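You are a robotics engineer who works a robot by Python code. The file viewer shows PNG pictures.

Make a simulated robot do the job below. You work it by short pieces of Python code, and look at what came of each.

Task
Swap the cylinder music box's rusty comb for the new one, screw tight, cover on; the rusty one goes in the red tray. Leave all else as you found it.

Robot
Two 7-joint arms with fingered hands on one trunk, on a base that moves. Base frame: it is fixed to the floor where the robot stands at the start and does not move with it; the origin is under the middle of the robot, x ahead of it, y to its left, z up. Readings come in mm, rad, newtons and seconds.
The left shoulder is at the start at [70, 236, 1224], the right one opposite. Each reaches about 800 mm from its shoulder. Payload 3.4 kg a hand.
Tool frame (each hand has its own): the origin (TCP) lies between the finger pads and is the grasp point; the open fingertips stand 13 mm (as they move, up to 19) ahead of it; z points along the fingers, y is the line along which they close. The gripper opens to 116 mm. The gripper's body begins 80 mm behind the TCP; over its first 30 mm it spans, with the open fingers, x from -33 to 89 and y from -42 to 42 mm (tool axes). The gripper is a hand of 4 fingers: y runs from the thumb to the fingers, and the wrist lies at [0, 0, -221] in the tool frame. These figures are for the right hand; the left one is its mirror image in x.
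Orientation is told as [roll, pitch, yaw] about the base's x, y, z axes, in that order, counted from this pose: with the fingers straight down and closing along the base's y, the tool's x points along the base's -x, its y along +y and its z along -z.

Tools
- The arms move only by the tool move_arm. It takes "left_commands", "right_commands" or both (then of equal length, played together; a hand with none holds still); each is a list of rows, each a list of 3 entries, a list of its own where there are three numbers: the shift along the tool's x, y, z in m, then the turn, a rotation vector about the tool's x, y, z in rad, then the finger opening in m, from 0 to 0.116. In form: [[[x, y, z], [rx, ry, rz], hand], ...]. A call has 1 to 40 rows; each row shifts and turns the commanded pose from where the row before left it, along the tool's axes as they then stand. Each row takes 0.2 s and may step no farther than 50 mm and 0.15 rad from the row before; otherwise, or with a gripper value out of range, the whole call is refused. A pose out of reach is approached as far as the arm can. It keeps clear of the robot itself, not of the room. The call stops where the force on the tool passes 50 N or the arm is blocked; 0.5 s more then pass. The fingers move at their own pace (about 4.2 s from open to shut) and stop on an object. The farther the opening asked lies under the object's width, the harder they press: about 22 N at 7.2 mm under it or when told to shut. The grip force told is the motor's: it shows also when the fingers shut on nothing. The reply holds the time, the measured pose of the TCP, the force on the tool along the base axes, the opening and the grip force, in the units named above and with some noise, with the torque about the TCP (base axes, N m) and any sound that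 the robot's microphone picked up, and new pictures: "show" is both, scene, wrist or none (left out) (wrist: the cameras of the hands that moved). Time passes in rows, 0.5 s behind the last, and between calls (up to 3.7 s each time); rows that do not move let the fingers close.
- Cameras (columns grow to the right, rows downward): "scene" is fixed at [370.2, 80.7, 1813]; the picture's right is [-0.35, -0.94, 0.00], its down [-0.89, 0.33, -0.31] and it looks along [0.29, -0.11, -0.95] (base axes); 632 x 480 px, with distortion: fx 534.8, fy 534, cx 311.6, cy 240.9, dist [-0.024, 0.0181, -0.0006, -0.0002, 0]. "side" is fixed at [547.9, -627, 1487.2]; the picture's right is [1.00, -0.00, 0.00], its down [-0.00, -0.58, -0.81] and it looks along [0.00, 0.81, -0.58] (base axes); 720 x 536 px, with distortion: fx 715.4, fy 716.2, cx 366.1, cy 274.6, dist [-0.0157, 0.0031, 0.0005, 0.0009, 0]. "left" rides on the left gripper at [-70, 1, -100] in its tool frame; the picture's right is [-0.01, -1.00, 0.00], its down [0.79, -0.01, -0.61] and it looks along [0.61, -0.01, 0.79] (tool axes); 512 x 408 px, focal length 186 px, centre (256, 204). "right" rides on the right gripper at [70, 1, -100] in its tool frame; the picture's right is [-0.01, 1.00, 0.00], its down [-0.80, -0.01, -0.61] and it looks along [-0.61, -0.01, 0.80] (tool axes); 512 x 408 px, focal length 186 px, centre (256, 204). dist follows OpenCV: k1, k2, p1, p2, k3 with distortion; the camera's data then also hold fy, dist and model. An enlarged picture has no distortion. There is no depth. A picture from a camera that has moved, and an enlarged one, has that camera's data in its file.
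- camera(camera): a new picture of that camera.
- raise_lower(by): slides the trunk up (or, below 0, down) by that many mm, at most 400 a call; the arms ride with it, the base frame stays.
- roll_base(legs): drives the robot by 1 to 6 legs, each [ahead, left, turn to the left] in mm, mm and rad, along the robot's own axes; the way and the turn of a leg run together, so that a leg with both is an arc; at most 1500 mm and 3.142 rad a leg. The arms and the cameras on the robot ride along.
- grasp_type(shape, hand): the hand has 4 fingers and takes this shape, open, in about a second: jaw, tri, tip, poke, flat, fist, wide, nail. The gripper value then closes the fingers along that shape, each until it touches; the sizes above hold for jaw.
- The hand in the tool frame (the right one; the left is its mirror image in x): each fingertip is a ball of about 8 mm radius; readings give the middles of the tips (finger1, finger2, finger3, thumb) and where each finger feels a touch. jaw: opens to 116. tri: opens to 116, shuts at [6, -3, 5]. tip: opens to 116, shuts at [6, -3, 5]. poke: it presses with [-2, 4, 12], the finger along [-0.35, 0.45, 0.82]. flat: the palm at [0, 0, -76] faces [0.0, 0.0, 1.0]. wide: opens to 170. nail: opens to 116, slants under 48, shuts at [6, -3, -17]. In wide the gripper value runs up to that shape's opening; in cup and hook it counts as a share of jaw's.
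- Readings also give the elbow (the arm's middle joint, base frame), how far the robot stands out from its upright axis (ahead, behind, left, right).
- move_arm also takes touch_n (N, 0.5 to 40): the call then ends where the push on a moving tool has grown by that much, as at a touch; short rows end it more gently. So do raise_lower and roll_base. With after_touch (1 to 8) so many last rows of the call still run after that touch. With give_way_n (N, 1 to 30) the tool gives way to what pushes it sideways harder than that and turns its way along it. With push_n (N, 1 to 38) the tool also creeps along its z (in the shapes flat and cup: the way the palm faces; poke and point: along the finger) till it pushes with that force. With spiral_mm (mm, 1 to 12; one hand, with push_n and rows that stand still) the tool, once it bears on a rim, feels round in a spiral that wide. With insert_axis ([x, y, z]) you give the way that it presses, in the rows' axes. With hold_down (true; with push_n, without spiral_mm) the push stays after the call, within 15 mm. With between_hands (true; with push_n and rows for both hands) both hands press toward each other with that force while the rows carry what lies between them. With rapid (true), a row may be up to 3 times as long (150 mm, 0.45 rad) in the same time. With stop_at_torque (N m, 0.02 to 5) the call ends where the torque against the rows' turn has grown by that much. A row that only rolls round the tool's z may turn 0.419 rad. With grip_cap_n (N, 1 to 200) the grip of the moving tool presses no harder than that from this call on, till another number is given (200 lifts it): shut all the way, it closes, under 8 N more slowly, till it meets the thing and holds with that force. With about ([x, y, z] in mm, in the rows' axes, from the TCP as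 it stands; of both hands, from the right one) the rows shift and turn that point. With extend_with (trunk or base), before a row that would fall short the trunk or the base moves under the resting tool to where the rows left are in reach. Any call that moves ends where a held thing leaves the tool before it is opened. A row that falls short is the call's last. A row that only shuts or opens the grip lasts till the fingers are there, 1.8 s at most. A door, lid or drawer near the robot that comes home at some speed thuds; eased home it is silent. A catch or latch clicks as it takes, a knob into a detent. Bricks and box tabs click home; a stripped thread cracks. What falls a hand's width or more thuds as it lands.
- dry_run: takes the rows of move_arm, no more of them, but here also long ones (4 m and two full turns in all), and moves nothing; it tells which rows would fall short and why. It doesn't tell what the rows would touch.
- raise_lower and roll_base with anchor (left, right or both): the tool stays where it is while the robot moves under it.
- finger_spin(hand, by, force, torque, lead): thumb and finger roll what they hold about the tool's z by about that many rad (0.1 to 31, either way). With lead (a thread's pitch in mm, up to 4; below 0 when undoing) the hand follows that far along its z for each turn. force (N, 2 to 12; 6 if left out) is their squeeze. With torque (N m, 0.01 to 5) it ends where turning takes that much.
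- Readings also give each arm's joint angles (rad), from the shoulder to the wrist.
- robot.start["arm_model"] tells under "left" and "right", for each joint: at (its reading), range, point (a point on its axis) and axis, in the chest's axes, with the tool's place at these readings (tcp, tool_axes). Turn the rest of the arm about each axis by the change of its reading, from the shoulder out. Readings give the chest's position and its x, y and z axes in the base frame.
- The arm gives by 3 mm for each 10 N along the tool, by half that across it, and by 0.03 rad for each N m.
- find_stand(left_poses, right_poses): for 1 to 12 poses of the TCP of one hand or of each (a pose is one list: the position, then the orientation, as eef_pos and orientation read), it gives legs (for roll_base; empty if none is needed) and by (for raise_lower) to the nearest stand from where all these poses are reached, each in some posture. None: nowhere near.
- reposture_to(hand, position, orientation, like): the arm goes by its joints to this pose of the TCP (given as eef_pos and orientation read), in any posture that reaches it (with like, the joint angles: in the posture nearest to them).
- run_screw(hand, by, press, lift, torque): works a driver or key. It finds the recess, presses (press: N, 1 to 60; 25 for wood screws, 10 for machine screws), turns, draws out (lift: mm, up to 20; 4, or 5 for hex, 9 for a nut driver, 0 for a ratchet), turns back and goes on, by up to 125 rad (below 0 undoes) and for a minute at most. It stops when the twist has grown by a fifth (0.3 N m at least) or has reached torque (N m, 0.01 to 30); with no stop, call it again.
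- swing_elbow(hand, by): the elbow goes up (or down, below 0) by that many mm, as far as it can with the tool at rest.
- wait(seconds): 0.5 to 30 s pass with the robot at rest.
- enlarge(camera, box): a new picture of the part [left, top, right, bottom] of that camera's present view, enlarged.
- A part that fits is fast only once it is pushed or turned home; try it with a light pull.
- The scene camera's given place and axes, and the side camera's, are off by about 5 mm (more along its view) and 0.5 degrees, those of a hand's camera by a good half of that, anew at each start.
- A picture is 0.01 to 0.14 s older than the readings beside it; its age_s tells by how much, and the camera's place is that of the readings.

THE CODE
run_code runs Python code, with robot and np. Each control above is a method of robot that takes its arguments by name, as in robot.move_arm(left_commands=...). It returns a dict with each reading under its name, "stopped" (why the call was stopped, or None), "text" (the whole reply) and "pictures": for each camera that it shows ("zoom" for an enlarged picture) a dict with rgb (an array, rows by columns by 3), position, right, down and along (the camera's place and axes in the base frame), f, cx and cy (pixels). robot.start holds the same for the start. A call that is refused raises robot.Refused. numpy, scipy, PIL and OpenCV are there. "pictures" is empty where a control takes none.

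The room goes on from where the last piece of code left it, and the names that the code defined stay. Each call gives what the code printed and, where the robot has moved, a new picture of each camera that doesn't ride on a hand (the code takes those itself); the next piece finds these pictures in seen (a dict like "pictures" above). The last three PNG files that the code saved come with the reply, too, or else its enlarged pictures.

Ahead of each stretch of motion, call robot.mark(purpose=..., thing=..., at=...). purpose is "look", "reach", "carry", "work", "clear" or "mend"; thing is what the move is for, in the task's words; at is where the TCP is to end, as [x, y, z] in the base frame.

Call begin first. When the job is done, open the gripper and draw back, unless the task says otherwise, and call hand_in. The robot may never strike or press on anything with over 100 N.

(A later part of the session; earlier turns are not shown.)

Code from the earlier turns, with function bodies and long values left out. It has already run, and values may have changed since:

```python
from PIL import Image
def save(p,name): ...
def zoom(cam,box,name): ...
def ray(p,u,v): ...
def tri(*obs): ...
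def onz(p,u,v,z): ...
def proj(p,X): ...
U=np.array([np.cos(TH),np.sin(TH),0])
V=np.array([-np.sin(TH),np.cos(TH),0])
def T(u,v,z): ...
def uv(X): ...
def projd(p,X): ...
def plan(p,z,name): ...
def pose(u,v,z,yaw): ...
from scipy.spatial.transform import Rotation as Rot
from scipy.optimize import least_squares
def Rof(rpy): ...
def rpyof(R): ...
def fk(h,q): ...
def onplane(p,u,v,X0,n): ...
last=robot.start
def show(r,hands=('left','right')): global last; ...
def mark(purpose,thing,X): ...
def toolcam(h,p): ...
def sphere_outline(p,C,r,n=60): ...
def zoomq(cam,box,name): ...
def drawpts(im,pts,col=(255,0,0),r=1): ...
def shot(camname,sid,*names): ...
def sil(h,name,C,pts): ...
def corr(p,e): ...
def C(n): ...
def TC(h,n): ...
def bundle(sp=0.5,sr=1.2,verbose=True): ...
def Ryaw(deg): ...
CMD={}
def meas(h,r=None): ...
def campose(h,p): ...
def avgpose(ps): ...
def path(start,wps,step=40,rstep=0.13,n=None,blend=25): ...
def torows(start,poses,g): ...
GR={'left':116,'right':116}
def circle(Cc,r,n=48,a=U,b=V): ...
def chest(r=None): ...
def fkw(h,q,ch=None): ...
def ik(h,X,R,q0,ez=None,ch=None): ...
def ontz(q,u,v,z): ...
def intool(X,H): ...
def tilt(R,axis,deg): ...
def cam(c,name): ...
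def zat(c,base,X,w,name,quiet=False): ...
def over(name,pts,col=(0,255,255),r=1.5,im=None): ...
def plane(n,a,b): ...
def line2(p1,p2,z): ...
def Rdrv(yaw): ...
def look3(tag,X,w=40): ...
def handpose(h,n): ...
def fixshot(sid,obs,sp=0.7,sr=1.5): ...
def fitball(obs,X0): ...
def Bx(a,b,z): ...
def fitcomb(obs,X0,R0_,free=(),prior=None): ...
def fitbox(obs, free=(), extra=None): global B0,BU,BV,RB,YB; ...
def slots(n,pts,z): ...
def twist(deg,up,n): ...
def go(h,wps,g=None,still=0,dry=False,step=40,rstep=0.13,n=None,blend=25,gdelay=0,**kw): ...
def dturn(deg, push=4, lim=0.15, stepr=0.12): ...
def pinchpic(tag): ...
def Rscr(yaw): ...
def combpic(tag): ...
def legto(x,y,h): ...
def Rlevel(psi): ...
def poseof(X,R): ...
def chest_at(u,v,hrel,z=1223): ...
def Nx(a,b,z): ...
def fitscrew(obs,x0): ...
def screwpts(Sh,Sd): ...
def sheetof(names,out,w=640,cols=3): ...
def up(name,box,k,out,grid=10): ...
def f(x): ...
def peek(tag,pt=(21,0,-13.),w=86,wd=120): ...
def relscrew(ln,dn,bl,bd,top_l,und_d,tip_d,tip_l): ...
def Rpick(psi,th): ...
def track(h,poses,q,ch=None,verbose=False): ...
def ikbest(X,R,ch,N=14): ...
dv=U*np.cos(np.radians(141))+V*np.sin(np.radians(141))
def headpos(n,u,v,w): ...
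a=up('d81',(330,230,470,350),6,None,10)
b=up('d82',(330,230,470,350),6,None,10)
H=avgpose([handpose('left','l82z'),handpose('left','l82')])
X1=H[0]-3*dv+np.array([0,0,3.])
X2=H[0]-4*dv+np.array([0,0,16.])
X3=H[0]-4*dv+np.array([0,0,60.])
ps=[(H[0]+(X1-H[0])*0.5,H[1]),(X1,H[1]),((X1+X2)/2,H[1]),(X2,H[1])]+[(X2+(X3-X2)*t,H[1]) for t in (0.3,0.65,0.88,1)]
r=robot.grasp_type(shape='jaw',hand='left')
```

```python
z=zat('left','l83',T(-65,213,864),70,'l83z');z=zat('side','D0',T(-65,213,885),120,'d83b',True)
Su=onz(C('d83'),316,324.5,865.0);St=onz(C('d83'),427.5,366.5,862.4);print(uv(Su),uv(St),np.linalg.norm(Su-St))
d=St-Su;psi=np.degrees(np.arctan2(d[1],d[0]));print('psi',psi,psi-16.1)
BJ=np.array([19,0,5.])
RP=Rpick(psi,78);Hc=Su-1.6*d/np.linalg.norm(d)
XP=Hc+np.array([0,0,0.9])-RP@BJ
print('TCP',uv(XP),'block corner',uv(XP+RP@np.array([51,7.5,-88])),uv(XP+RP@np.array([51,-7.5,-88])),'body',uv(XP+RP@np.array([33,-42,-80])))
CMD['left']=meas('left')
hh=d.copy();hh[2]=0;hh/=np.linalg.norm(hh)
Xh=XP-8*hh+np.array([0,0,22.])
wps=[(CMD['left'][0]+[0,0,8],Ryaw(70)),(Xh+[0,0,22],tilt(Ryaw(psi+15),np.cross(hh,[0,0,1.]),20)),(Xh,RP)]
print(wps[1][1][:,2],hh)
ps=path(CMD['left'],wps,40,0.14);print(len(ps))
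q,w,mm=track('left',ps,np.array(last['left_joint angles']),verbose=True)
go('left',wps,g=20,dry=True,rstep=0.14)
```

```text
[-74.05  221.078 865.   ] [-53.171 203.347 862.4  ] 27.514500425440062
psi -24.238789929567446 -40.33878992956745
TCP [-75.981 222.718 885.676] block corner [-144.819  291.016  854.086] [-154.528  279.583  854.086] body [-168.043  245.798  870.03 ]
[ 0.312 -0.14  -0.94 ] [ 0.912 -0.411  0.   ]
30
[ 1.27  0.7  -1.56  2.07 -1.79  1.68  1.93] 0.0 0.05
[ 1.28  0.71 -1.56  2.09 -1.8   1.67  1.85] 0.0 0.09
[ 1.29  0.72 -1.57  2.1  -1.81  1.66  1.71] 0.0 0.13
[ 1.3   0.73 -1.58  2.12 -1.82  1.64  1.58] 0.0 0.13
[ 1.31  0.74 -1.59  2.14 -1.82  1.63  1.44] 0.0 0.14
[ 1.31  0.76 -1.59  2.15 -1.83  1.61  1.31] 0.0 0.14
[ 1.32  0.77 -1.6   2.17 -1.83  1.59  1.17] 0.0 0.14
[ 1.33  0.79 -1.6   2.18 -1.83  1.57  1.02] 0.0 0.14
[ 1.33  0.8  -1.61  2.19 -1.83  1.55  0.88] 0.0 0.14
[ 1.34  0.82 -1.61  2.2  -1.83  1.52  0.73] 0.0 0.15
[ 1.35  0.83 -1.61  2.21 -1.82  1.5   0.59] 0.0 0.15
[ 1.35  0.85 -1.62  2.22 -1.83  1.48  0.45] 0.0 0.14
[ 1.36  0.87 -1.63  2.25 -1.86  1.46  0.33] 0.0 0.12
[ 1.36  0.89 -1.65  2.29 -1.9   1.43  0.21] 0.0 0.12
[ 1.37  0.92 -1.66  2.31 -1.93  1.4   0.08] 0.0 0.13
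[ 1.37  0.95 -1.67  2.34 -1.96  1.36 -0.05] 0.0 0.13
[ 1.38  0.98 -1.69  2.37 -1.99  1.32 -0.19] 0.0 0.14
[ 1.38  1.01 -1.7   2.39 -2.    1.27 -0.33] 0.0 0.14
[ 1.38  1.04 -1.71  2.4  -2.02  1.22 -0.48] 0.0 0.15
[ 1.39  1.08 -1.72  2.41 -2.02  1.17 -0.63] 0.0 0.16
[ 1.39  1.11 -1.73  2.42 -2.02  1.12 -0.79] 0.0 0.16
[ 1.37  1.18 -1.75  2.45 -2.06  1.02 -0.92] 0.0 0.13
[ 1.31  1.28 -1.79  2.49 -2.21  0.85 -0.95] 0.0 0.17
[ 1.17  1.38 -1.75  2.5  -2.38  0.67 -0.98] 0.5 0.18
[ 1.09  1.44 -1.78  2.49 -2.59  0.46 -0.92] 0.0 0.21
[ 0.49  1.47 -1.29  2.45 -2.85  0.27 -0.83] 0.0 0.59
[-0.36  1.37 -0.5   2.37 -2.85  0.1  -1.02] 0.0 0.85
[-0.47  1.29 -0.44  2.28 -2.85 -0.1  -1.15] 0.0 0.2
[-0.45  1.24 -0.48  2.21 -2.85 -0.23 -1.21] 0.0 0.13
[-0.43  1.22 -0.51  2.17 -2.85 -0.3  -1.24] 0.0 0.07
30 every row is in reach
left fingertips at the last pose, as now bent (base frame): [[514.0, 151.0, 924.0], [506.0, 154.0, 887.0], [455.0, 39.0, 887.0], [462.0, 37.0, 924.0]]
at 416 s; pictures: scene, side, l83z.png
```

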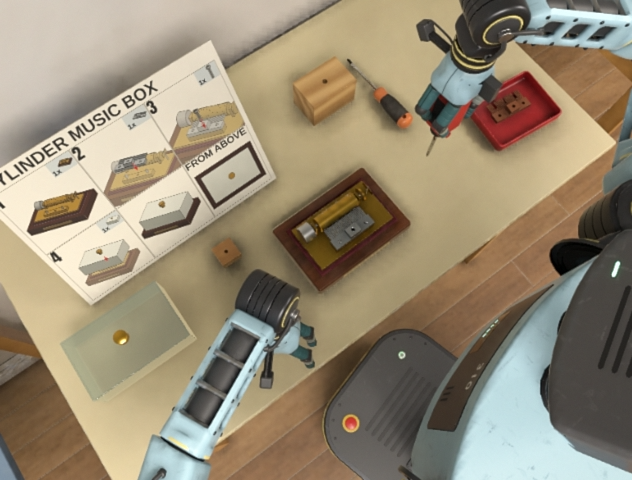

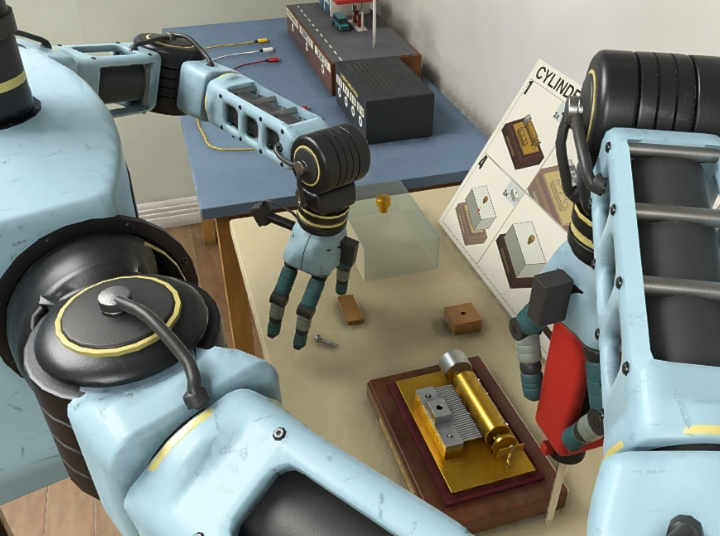

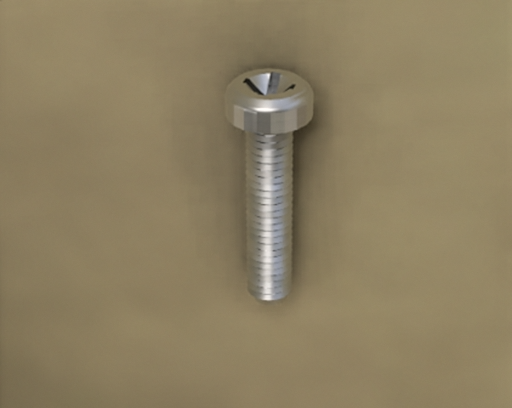

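```python
psiP=psi+2.5
RP=Rpick(psiP,77.5);XP=Hc+np.array([0,0,0.9])-RP@BJ
print('block corner',uv(XP+RP@np.array([51,7.5,-88])))
Xh=XP-8*hh+np.array([0,0,20.])
qn=np.array(last['left_joint angles'])
HP=np.array([[19,66,13],[19,-66,13],[-19,66,13],[-19,-66,13],[30,0,13],[51,0,-88],[51,0,-120],[-89,0,-85],[50,0,-221]],float)
def jpath(h,qa,qb,Xa,Xb,lead=None,N=24):
    out=[];pa,Ra,_=fkw(h,qa);pb,Rb,_=fkw(h,qb)
    for t in np.linspace(0,1,N+1)[1:]:
        tt=np.full(7,t) if lead is None else np.clip(t,0,1)**np.array(lead)
        p,R,_=fkw(h,qa+(qb-qa)*tt)
        e=Rot.from_rotvec((1-t)*Rot.from_matrix(Xa[1]@Ra.T).as_rotvec()+t*Rot.from_matrix(Xb[1]@Rb.T).as_rotvec()).as_matrix()
        out.append((p+(1-t)*(Xa[0]-pa)+t*(Xb[0]-pb),e@R))
    return out
for g0 in ([0.6,1.3,-1.65,2.15,-2.0,-0.45,-2.0],[0.9,1.3,-2.0,2.15,-2.0,-0.45,-2.0],[0.2,1.3,-1.2,2.15,-2.2,-0.35,-1.8]):
    qt,e=ik('left',Xh,RP,np.array(g0));print(np.round(qt,2),e,uv(fkw('left',qt)[2][3]))
qt,e=ik('left',Xh,RP,np.array([0.6,1.3,-1.65,2.15,-2.0,-0.45,-2.0]))
jp=jpath('left',qn,qt,CMD['left'],(Xh,RP))
for X,R in jp[::2]:
    P_=np.array([uv(X+R@p) for p in HP]);print(uv(X).round(),np.round([R[:,2]@U,R[:,2]@V,R[2,2]],2),'minz',P_[:,2].min().round())
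go('left',jp,g=20,dry=True,rstep=0.14,blend=0)
```

```text
block corner [-147.838  287.978  854.939]
[ 0.59  1.38 -1.66  2.19 -1.99 -0.48 -1.96] 5.70238847474925e-05 [-410.473  524.514 1156.395]
[ 0.89  1.36 -1.98  2.19 -1.92 -0.53 -2.  ] 9.41662507130706e-05 [-396.79   527.406 1164.078]
[ 0.15  1.37 -1.19  2.19 -2.12 -0.41 -1.87] 0.000214294840035348 [-429.434  518.687 1145.067]
[-83. 222. 905.] [-0.12  0.04 -0.99] minz 886.0
[-82. 204. 885.] [-0.08 -0.11 -0.99] minz 863.0
[-81. 189. 870.] [-0.03 -0.25 -0.97] minz 848.0
[-78. 176. 859.] [ 0.04 -0.37 -0.93] minz 836.0
[-75. 167. 853.] [ 0.11 -0.48 -0.87] minz 816.0
[-72. 162. 851.] [ 0.2  -0.56 -0.8 ] minz 802.0
[-69. 161. 852.] [ 0.29 -0.62 -0.72] minz 795.0
[-67. 165. 856.] [ 0.39 -0.66 -0.64] minz 796.0
[-67. 172. 863.] [ 0.48 -0.68 -0.55] minz 799.0
[-68. 184. 872.] [ 0.57 -0.68 -0.46] minz 812.0
[-71. 199. 884.] [ 0.66 -0.66 -0.36] minz 834.0
[-78. 218. 898.] [ 0.74 -0.62 -0.26] minz 866.0
29 every row is in reach
left fingertips at the last pose, as now bent (base frame): [[512.0, 152.0, 922.0], [504.0, 155.0, 885.0], [457.0, 38.0, 886.0], [465.0, 36.0, 923.0]]
at 416 s; pictures: scene, side
```

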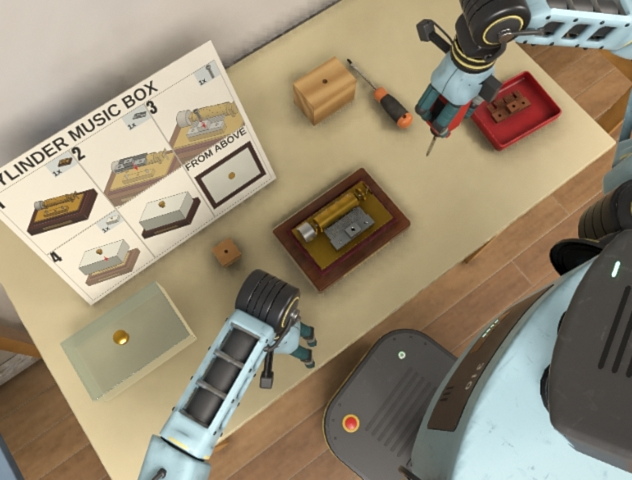

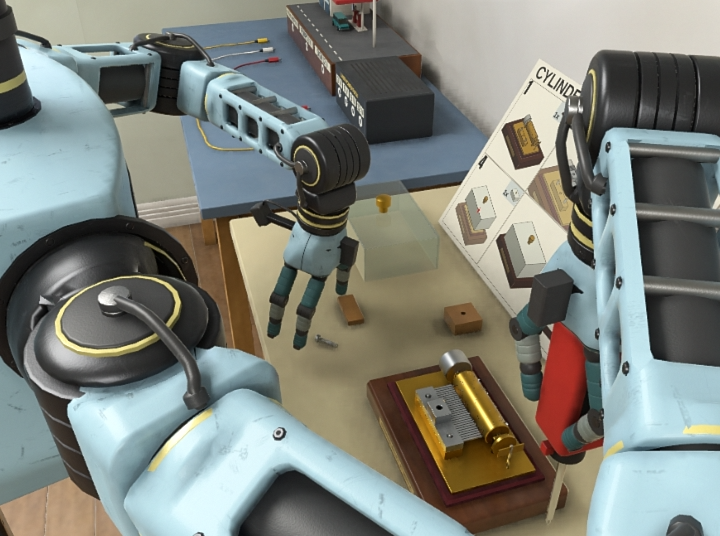

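```python
def jpath(h,qa,qb,Xa,Xb,bump=np.zeros(7),N=24):
    out=[];pa,Ra,_=fkw(h,qa);pb,Rb,_=fkw(h,qb)
    for t in np.linspace(0,1,N+1)[1:]:
        p,R,_=fkw(h,qa+(qb-qa)*t+np.array(bump)*4*t*(1-t))
        e=Rot.from_rotvec((1-t)*Rot.from_matrix(Xa[1]@Ra.T).as_rotvec()+t*Rot.from_matrix(Xb[1]@Rb.T).as_rotvec()).as_matrix()
        out.append((p+(1-t)*(Xa[0]-pa)+t*(Xb[0]-pb),e@R))
    return out
jp=jpath('left',qn,qt,CMD['left'],(Xh,RP),[0.22,0.1,0,0.05,0,0,-0.5])
ps=path(CMD['left'],jp,40,0.14,None,0)
for i,(X,R) in enumerate(ps):
    y=max(116-5*max(i-2,0),20)/2+16
    HP=np.array([[27,y,13],[27,-y,13],[-27,y,13],[-27,-y,13],[30,70,-30],[30,-70,-30],[-30,70,-30],[-30,-70,-30],[51,0,-88],[51,0,-120],[-89,0,-85],[50,0,-221]],float)
    P_=np.array([uv(X+R@p) for p in HP])
    if i%2==0:print(uv(X).round(),np.round([R[:,2]@U,R[:,2]@V,R[2,2]],2),'minz',P_[:,2].min().round(),'minv',P_[:,1].min().round(),'maxu',P_[:,0].max().round())
q,w,mm=track('left',ps,qn,verbose=True)
go('left',jp,g=20,dry=True,rstep=0.14,blend=0)
```

```text
[-81. 230. 917.] [-0.12  0.1  -0.99] minz 899.0 minv 156.0 maxu -8.0
[-71. 228. 915.] [-0.07  0.03 -1.  ] minz 897.0 minv 163.0 maxu 5.0
[-60. 225. 914.] [-0.01 -0.06 -1.  ] minz 898.0 minv 176.0 maxu 16.0
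[-49. 222. 913.] [ 0.06 -0.14 -0.99] minz 893.0 minv 184.0 maxu 21.0
[-38. 219. 914.] [ 0.13 -0.22 -0.97] minz 886.0 minv 179.0 maxu 32.0
[-29. 215. 915.] [ 0.2  -0.3  -0.93] minz 881.0 minv 166.0 maxu 40.0
[-20. 212. 917.] [ 0.27 -0.38 -0.88] minz 880.0 minv 160.0 maxu 39.0
[-14. 210. 919.] [ 0.35 -0.45 -0.82] minz 882.0 minv 158.0 maxu 33.0
[ -9. 208. 921.] [ 0.42 -0.51 -0.75] minz 881.0 minv 158.0 maxu 35.0
[ -9. 208. 923.] [ 0.49 -0.57 -0.66] minz 882.0 minv 163.0 maxu 27.0
[-13. 209. 923.] [ 0.56 -0.61 -0.56] minz 883.0 minv 170.0 maxu 25.0
[-26. 213. 920.] [ 0.64 -0.64 -0.43] minz 883.0 minv 178.0 maxu 11.0
[-55. 221. 913.] [ 0.72 -0.63 -0.29] minz 880.0 minv 183.0 maxu -21.0
[-82. 228. 906.] [ 0.77 -0.6  -0.22] minz 875.0 minv 186.0 maxu -51.0
[ 1.27  0.71 -1.55  2.07 -1.79  1.67  1.93] 0.0 0.06
[ 1.27  0.73 -1.55  2.08 -1.8   1.63  1.82] 0.0 0.1
[ 1.27  0.75 -1.55  2.09 -1.81  1.58  1.67] 0.0 0.16
[ 1.26  0.78 -1.54  2.09 -1.81  1.52  1.51] 0.0 0.16
[ 1.26  0.81 -1.54  2.1  -1.82  1.47  1.36] 0.0 0.15
[ 1.25  0.84 -1.54  2.11 -1.83  1.41  1.21] 0.0 0.15
[ 1.25  0.86 -1.53  2.12 -1.83  1.35  1.05] 0.0 0.15
[ 1.24  0.89 -1.53  2.12 -1.84  1.29  0.9 ] 0.0 0.15
[ 1.23  0.92 -1.53  2.13 -1.85  1.23  0.75] 0.0 0.15
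[ 1.22  0.94 -1.53  2.14 -1.85  1.16  0.6 ] 0.0 0.15
[ 1.21  0.97 -1.54  2.14 -1.86  1.09  0.45] 0.0 0.15
[ 1.2   1.   -1.54  2.15 -1.86  1.02  0.3 ] 0.0 0.15
[ 1.19  1.03 -1.54  2.16 -1.87  0.95  0.15] 0.0 0.15
[ 1.18  1.05 -1.55  2.16 -1.87  0.88 -0.  ] 0.0 0.15
[ 1.17  1.08 -1.56  2.17 -1.88  0.8  -0.16] 0.0 0.15
[ 1.15  1.11 -1.57  2.17 -1.88  0.71 -0.31] 0.0 0.15
[ 1.14  1.13 -1.58  2.18 -1.89  0.63 -0.46] 0.0 0.15
[ 1.12  1.16 -1.6   2.18 -1.9   0.54 -0.61] 0.0 0.15
[ 1.11  1.19 -1.62  2.19 -1.91  0.44 -0.76] 0.0 0.15
[ 1.09  1.21 -1.65  2.19 -1.92  0.34 -0.91] 0.0 0.15
[ 1.08  1.24 -1.69  2.19 -1.94  0.23 -1.06] 0.0 0.14
[ 1.06  1.26 -1.73  2.2  -2.01  0.11 -1.16] 0.0 0.12
[ 0.91  1.29 -1.64  2.2  -2.12  0.01 -1.24] 0.0 0.15
[ 0.71  1.32 -1.52  2.2  -2.07 -0.1  -1.49] 0.0 0.24
[ 0.59  1.35 -1.5   2.2  -2.03 -0.26 -1.73] 0.0 0.24
[ 0.52  1.37 -1.52  2.19 -2.02 -0.39 -1.87] 0.0 0.14
[ 0.48  1.38 -1.54  2.19 -2.02 -0.46 -1.94] 0.0 0.07
27 every row is in reach
left fingertips at the last pose, as now bent (base frame): [[512.0, 152.0, 922.0], [504.0, 155.0, 885.0], [457.0, 38.0, 885.0], [465.0, 36.0, 923.0]]
at 416 s; pictures: scene, side
```

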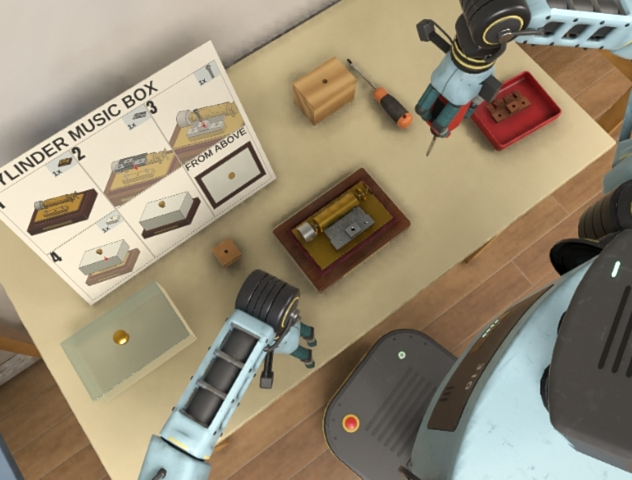

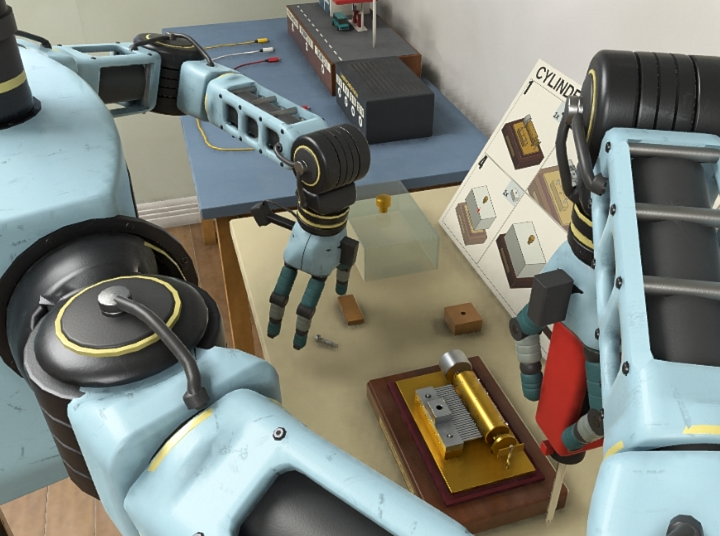

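```python
jp=jpath('left',qn,qt,CMD['left'],(Xh,RP),[0.24,0.12,0,0.09,0,0,-0.5])
if go('left',jp,g=20,dry=True,rstep=0.13,blend=0):
    mark('mend','screw',XP)
    r=go('left',jp,g=20,rstep=0.13,blend=0,still=2,grip_cap_n=200)
    cam('left','l84');zat('left','l84',Hc+8*hh,100,'l84z');zat('side','D0',Hc+[0,0,15],160,'d84')
```

```text
29 every row is in reach
left fingertips at the last pose, as now bent (base frame): [[512.0, 152.0, 922.0], [504.0, 155.0, 885.0], [457.0, 38.0, 885.0], [465.0, 36.0, 923.0]]
t 423.2 stopped None
left uvz [-82.395 226.951 905.7  ] {'eef_pos': [479.5, 97.6, 905.7], 'orientation': [-0.013, -1.357, -0.362], 'ft_force': [0.5, -0.2, 0.2], 'torque': [0.04, 0.02, 0.01], 'gripper_width': 19.2, 'grasp_force': 0.0, 'joint angles': [-0.019, 1.347, -1.014, 2.189, -2.183, -0.389, -1.834], 'elbow': [57.1, 277.0, 1139.8]}
{'left_mean force': [-0.1, 0.04, 0.01], 'right_mean force': [-0.01, -0.04, -3.14], 'right_touch': [[17.7, 21.8, 4.0], [-17.7, 18.4, 4.6], [-14.7, -21.9, 4.8], [19.3, -20.6, 4.1]], "left joints allow a turn about the tool's z of": [1.745, -4.887]}
rows 31 err uvz [-0.426 -0.809  0.017] rot [-4.18  -3.064  4.715] tips [[-19.6, 17.6, 5.3], [19.0, 18.0, 4.4], [18.9, -18.7, 5.6], [-19.3, -17.8, 5.3]]
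at 423 s; pictures: scene, side, l84.png, l84z.png, d84.png
```

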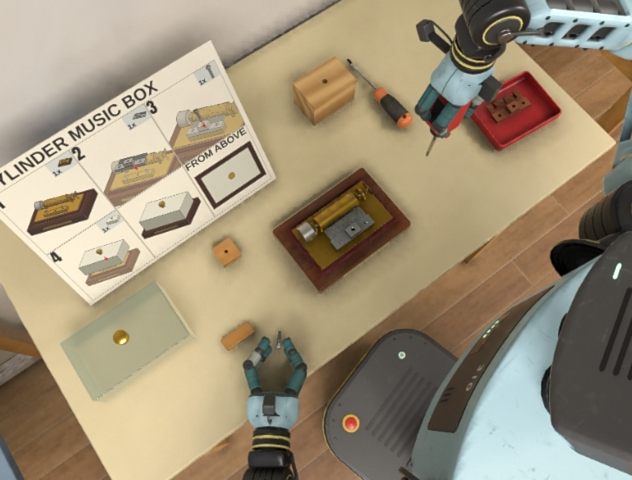

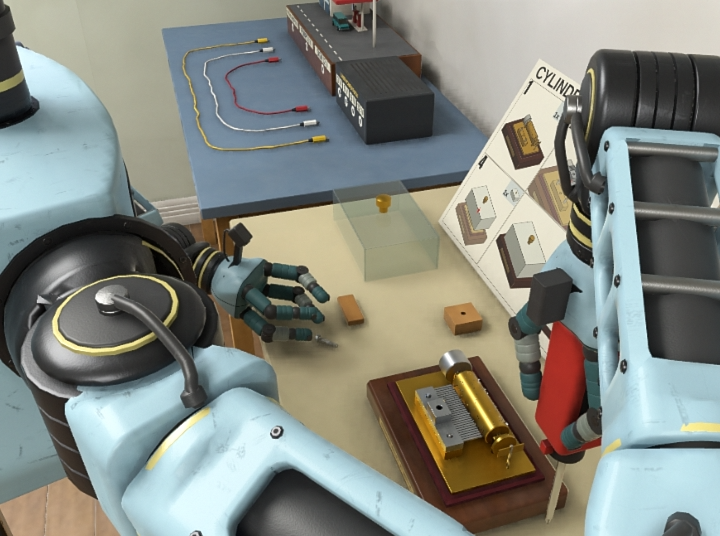

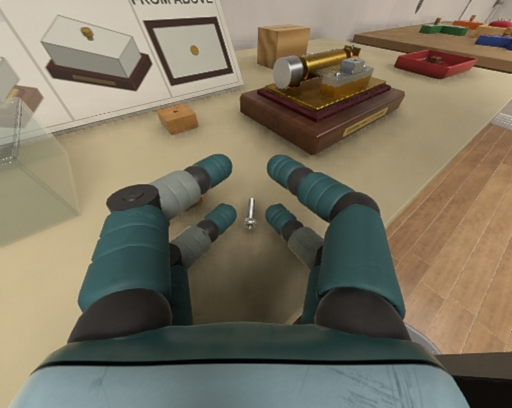

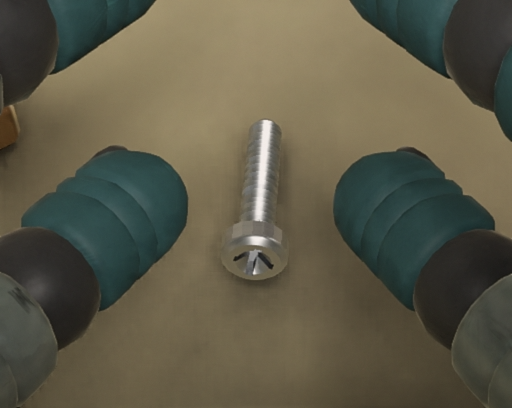

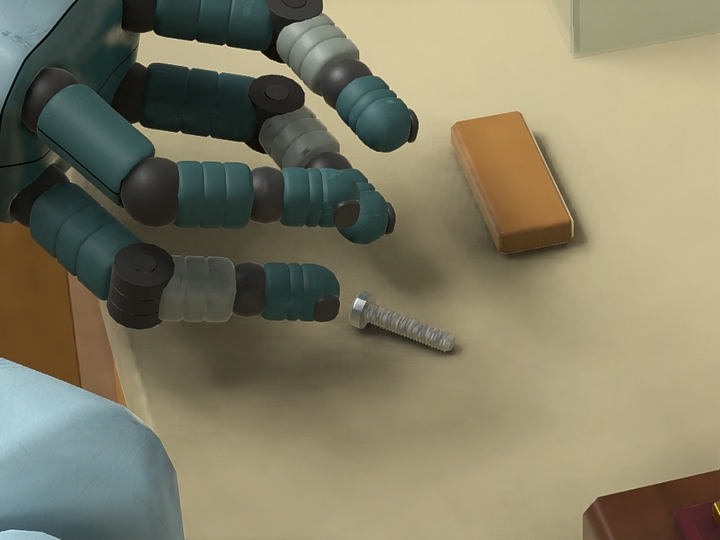

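```python
up('l84z',(80,110,440,300),4,'o1.png',10)
up('d84',(270,180,470,370),5,'o2.png',10)
```

```text
at 423 s; pictures: o1.png, o2.png
```

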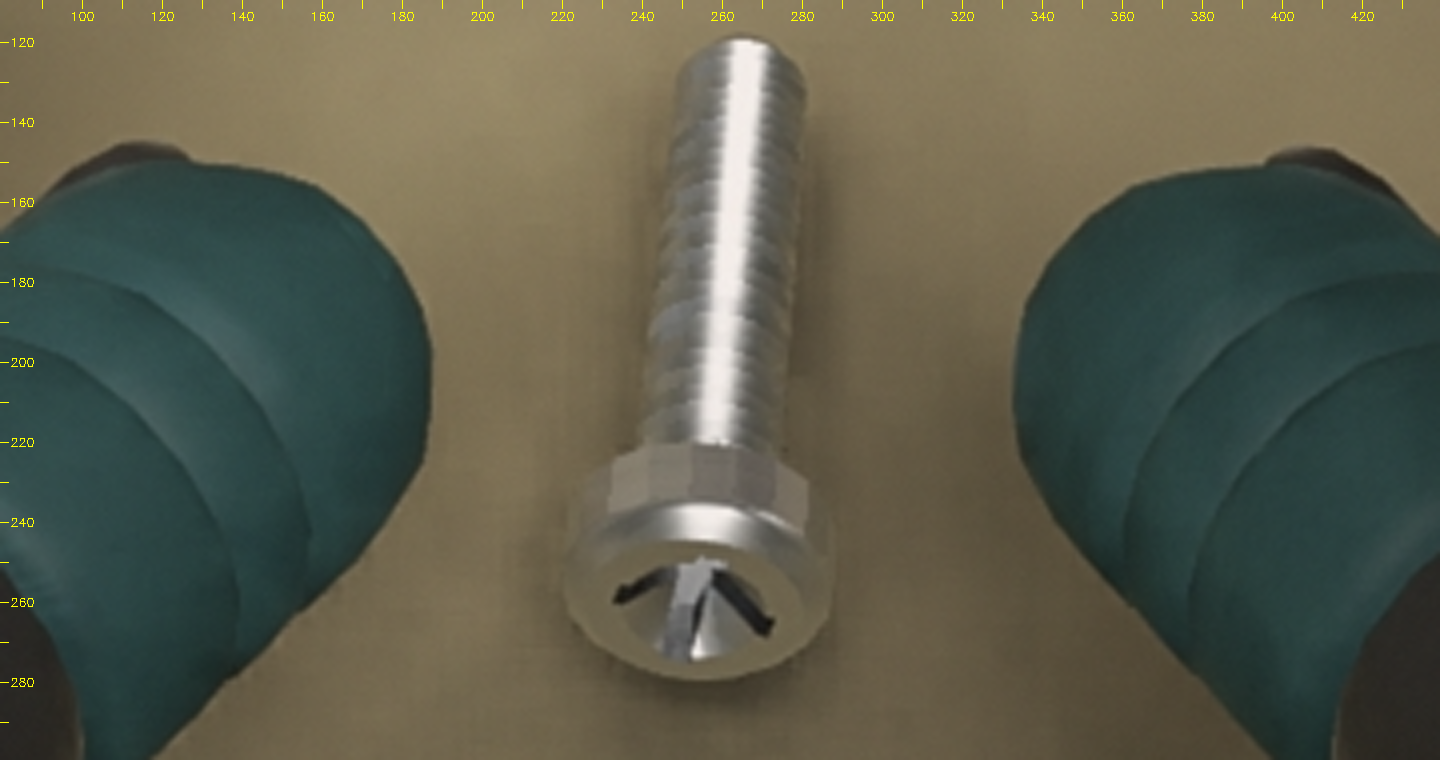

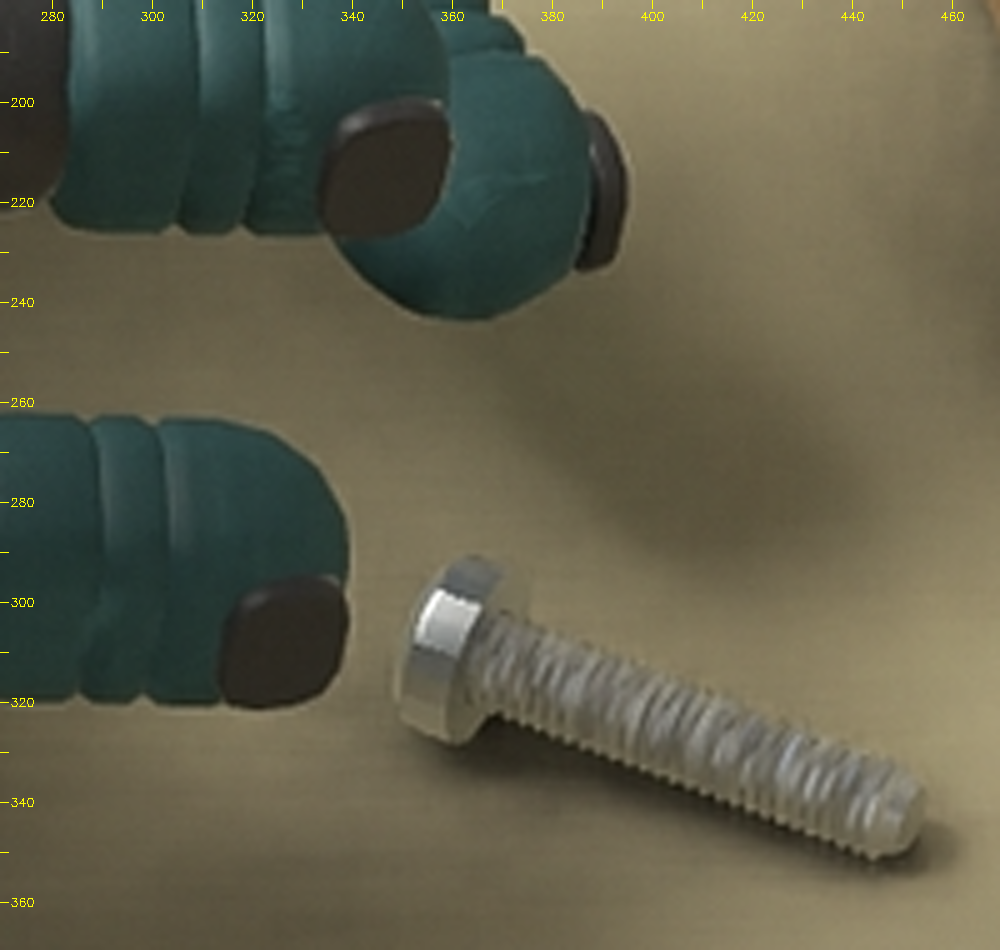

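```python
def relscrew(ln,dn,bl,bd,top_l,und_d,tip_d,tip_l):
    H=handpose('left',ln)
    Bm,e=tri((C(ln),*bl),(C(dn),*bd));print('balls',intool(Bm,H),uv(Bm),e)
    ol=projd(C(ln),Bm)-bl;od=projd(C(dn),Bm)-bd
    def f(x):
        d=x[3:6]/np.linalg.norm(x[3:6]);o=[projd(C(ln),x[:3])-top_l-ol,[np.linalg.norm(x[3:6])-1],[0.5*(x[6]-32)]]
        if und_d is not None:o.append(projd(C(dn),x[:3]+4.4*d)-und_d-od)
        else:o.append([20*(x[6]-32)])
        o+=[projd(C(dn),x[:3]+x[6]*d)-tip_d-od,projd(C(ln),x[:3]+x[6]*d)-tip_l-ol];return np.concatenate(o)
    s=least_squares(f,np.r_[Bm,H[1][:,2],31]);print(s.fun)
    print('head top rel. balls (tool axes)',H[1].T@(s.x[:3]-Bm),'dir',H[1].T@s.x[3:6],'len',s.x[6], 'uv',uv(s.x[:3]))
    return Bm,s.x[:3],s.x[3:6]
Bm,Ht,ds=relscrew('l84z','d84',(260.5,208.5),(337,254),(254,262),(368.5,310),(451,343),(265,128))
dlt=Ht+2.85*ds-Bm;print(dlt@hh,dlt@np.cross([0,0,1],hh),dlt[2])
```

```text
balls [18.275 -0.104  4.958] [-81.54  225.769 884.628] [0.2, 0.2]
[-0.399 -0.447  0.    -0.116 -0.99   0.782 -0.298  0.205 -0.225 -0.217]
head top rel. balls (tool axes) [18.164  1.26   8.224] dir [-0.099 -0.041  0.994] len 31.76720608610854 uv [-77.526 224.22  865.118]
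6.893013023881851 1.43685143417341 -19.842835903904074
at 423 s; pictures: none, as the robot has not moved
```

```python
H=avgpose([meas('left'),handpose('left','l84z'),handpose('left','l84')]);CMD['left']=H
X1=H[0]+dlt*[1,1,0]+[0,0,-16.0]
r=go('left',[(X1,H[1])],g=16,n=6,still=2,touch_n=4)
def peek2(tag,w=86,wd=120):
    cam('left','l'+tag);H=meas('left');Xs=H[0]+H[1]@np.array([19,0,12.])
    zoom('left',[207,172,293,241],'l'+tag+'z');shot('left','l'+tag,'l'+tag+'z')
    zat('side','D0',Xs,wd,'d'+tag)
peek2('85')
```

```text
t 424.9 stopped None
left uvz [-76.638 222.375 889.3  ] {'eef_pos': [486.3, 94.8, 889.3], 'orientation': [-0.013, -1.357, -0.362], 'ft_force': [0.5, 0.5, 0.3], 'torque': [-0.01, -0.02, 0.0], 'gripper_width': 15.8, 'grasp_force': 0.0, 'joint angles': [0.003, 1.279, -1.038, 2.128, -2.232, -0.379, -1.812], 'elbow': [62.4, 270.7, 1122.2]}
{'left_mean force': [0.49, -0.08, 0.11], 'right_mean force': [0.27, 0.3, -2.68], 'right_touch': [[17.9, 21.5, 4.2], [-18.7, 18.9, 4.3], [-15.2, -21.5, 4.4], [18.8, -20.6, 3.9]], "left joints allow a turn about the tool's z of": [1.571, -4.887]}
rows 8 err uvz [-0.573 -0.869  1.039] rot [-1.103 -1.636 -0.117] tips [[-18.9, 16.2, 5.2], [19.1, 15.4, 4.5], [18.5, -16.4, 5.6], [-19.0, -16.2, 4.6]]
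at 425 s; pictures: scene, side, l85.png, l85z.png, d85.png
```

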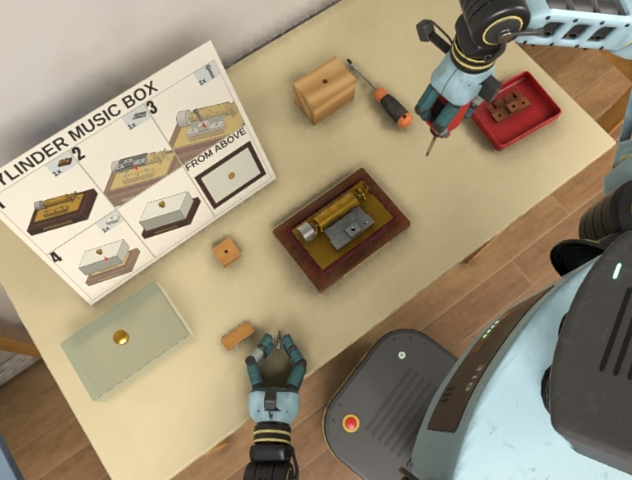

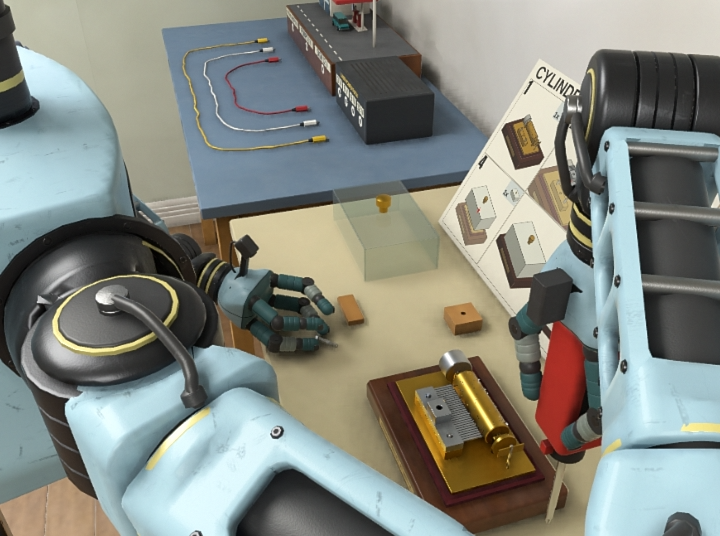

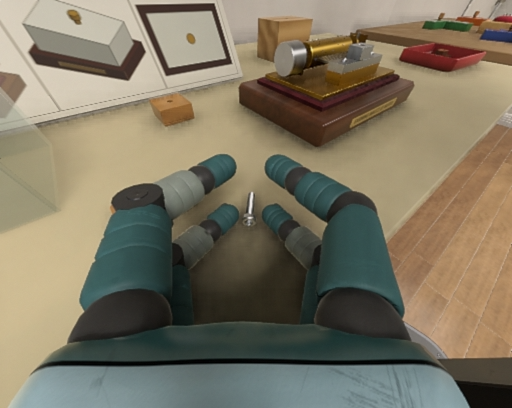

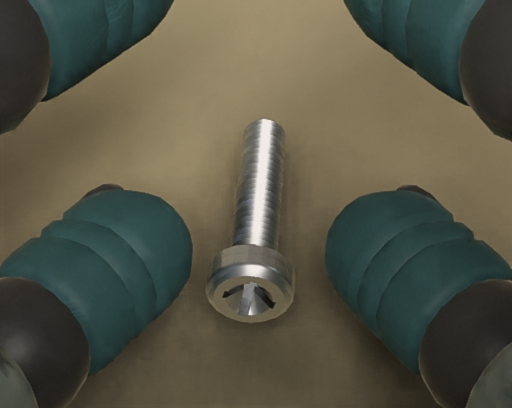

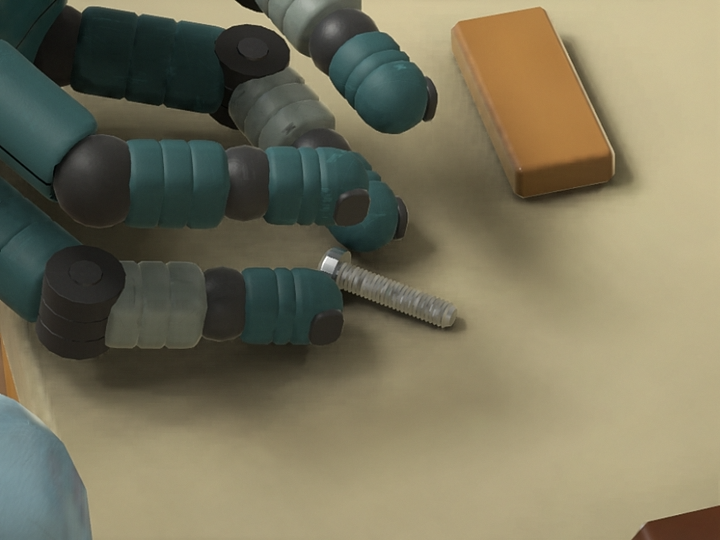

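```python
up('l85z',(80,110,440,330),4,'o1.png',10)
up('d85',(270,165,470,355),5,'o2.png',10)
```

```text
at 425 s; pictures: o1.png, o2.png
```

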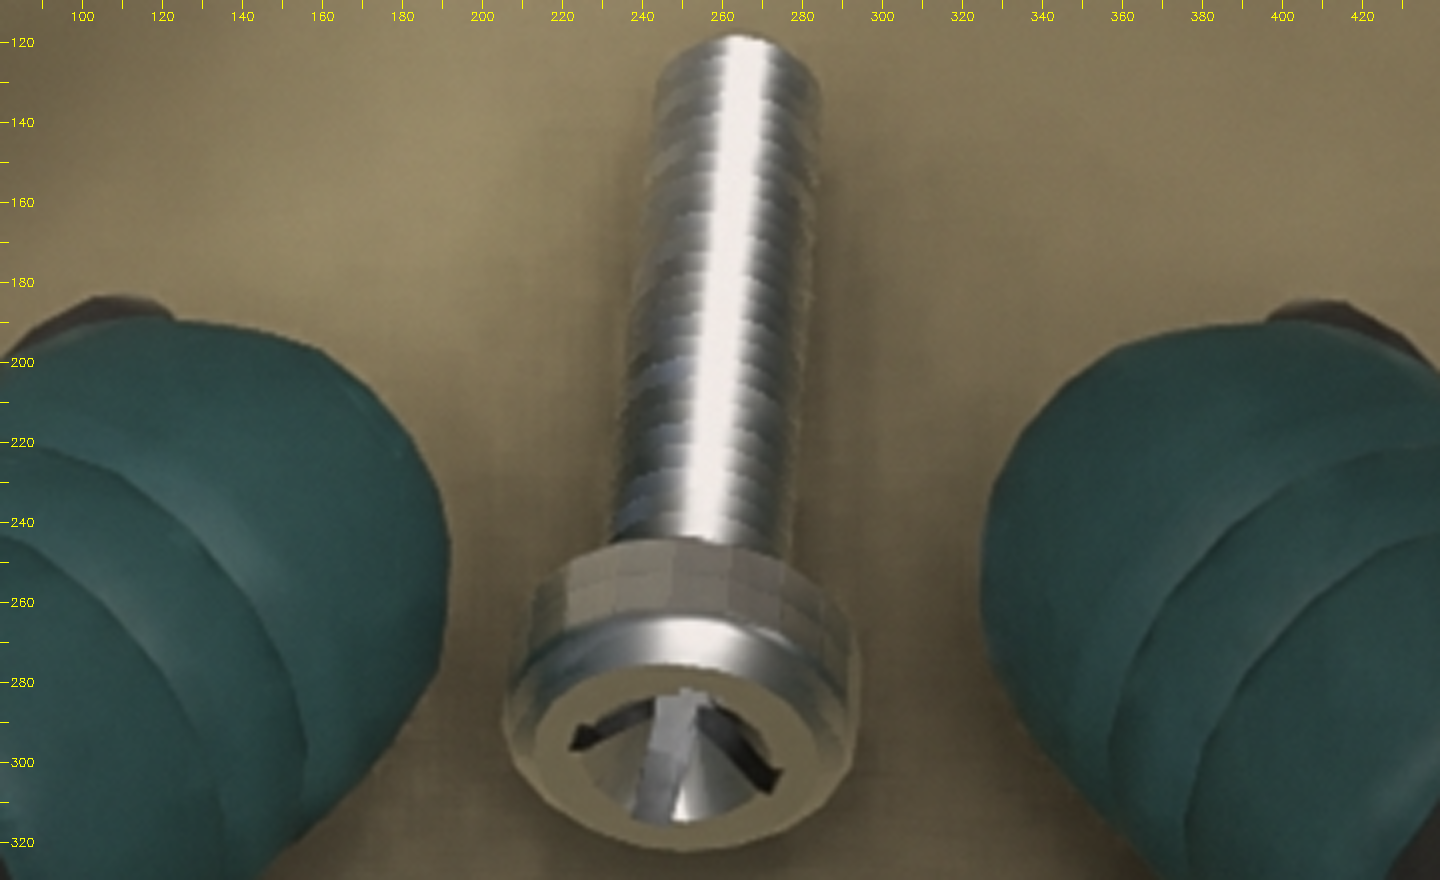

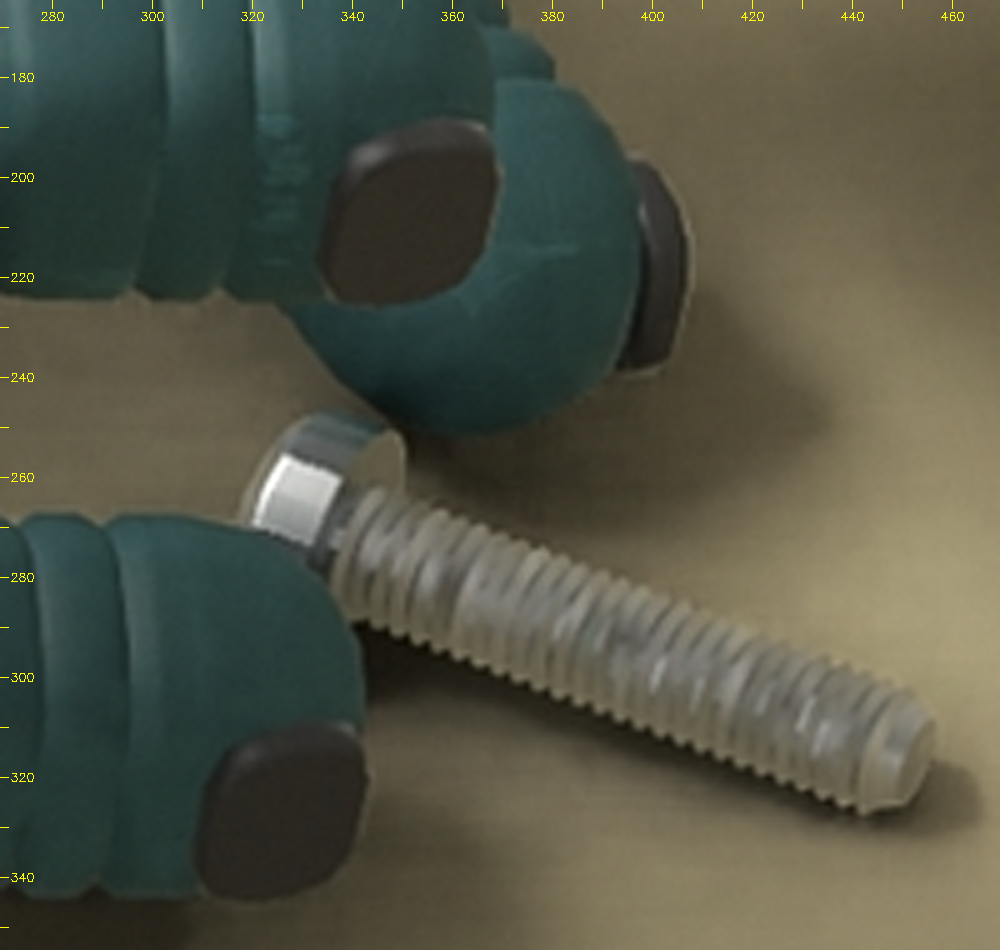

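```python
Bm,Ht,ds=relscrew('l85z','d85',(258.2,258),(334.5,261),(249,299),(341.5,272.5),(451.5,316.5),(264,129))
hl=np.cross([0,0,1],hh)
dlt=Ht+2.85*ds-Bm;print(dlt@hh,dlt@hl,dlt[2])
print(projd(TC('left','l85z'),np.array([[19,16,5.],[19,-16,5],[19,0,5]])))
```

```text
balls [19.122 -0.211  4.901] [-74.536 222.183 868.198] [0.5, 0.5]
[-0.427 -0.478  0.    -0.079 -1.016  0.829 -0.068 -0.005 -0.098 -0.08 ]
head top rel. balls (tool axes) [ 4.213  1.127 -2.653] dir [-0.103 -0.045  0.994] len 31.842753915561403 uv [-76.625 225.198 864.647]
-0.7112439402036658 0.9536490873004252 -3.871116841550588
[[126.752 258.457]
 [391.294 260.783]
 [259.239 259.622]]
at 425 s; pictures: none, as the robot has not moved
```

```python
H=meas('left');CMD['left']=H
X1=H[0]-0.6*hh+0.95*hl+[0,0,-4.5]
r=go('left',[(X1,H[1])],g=16,n=4,still=3,touch_n=8)
peek2('86')
up('l86z',(80,110,440,330),4,'o1.png',10)
up('d86',(270,155,470,345),5,'o2.png',10)
```

```text
t 426.5 stopped None
left uvz [-76.388 223.239 885.9  ] {'eef_pos': [486.3, 95.7, 885.9], 'orientation': [-0.011, -1.357, -0.367], 'ft_force': [-0.1, -0.5, 5.7], 'torque': [0.01, -0.05, 0.0], 'gripper_width': 15.5, 'grasp_force': 0.0, 'joint angles': [0.014, 1.272, -1.051, 2.11, -2.253, -0.387, -1.792], 'elbow': [63.5, 268.7, 1120.1]}
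{'left_mean force': [0.64, -0.03, 5.52], 'left_touch': [None, [25.0, 16.0, 8.4], [23.8, -16.1, 8.6], None], 'right_mean force': [-0.14, 0.29, -2.88], 'right_touch': [[17.7, 22.5, 4.0], [-17.6, 19.2, 3.7], [-14.2, -22.6, 4.4], [18.6, -20.2, 3.7]], "left joints allow a turn about the tool's z of": [1.571, -4.887]}
rows 7 err uvz [ 0.092 -0.248  1.1  ] rot [ 0.396 -0.151 -3.046] tips [[-18.9, 16.2, 5.2], [19.8, 15.3, 4.1], [18.5, -16.4, 5.6], [-19.0, -16.2, 4.6]]
at 427 s; pictures: scene, side, d86.png, o1.png, o2.png
```

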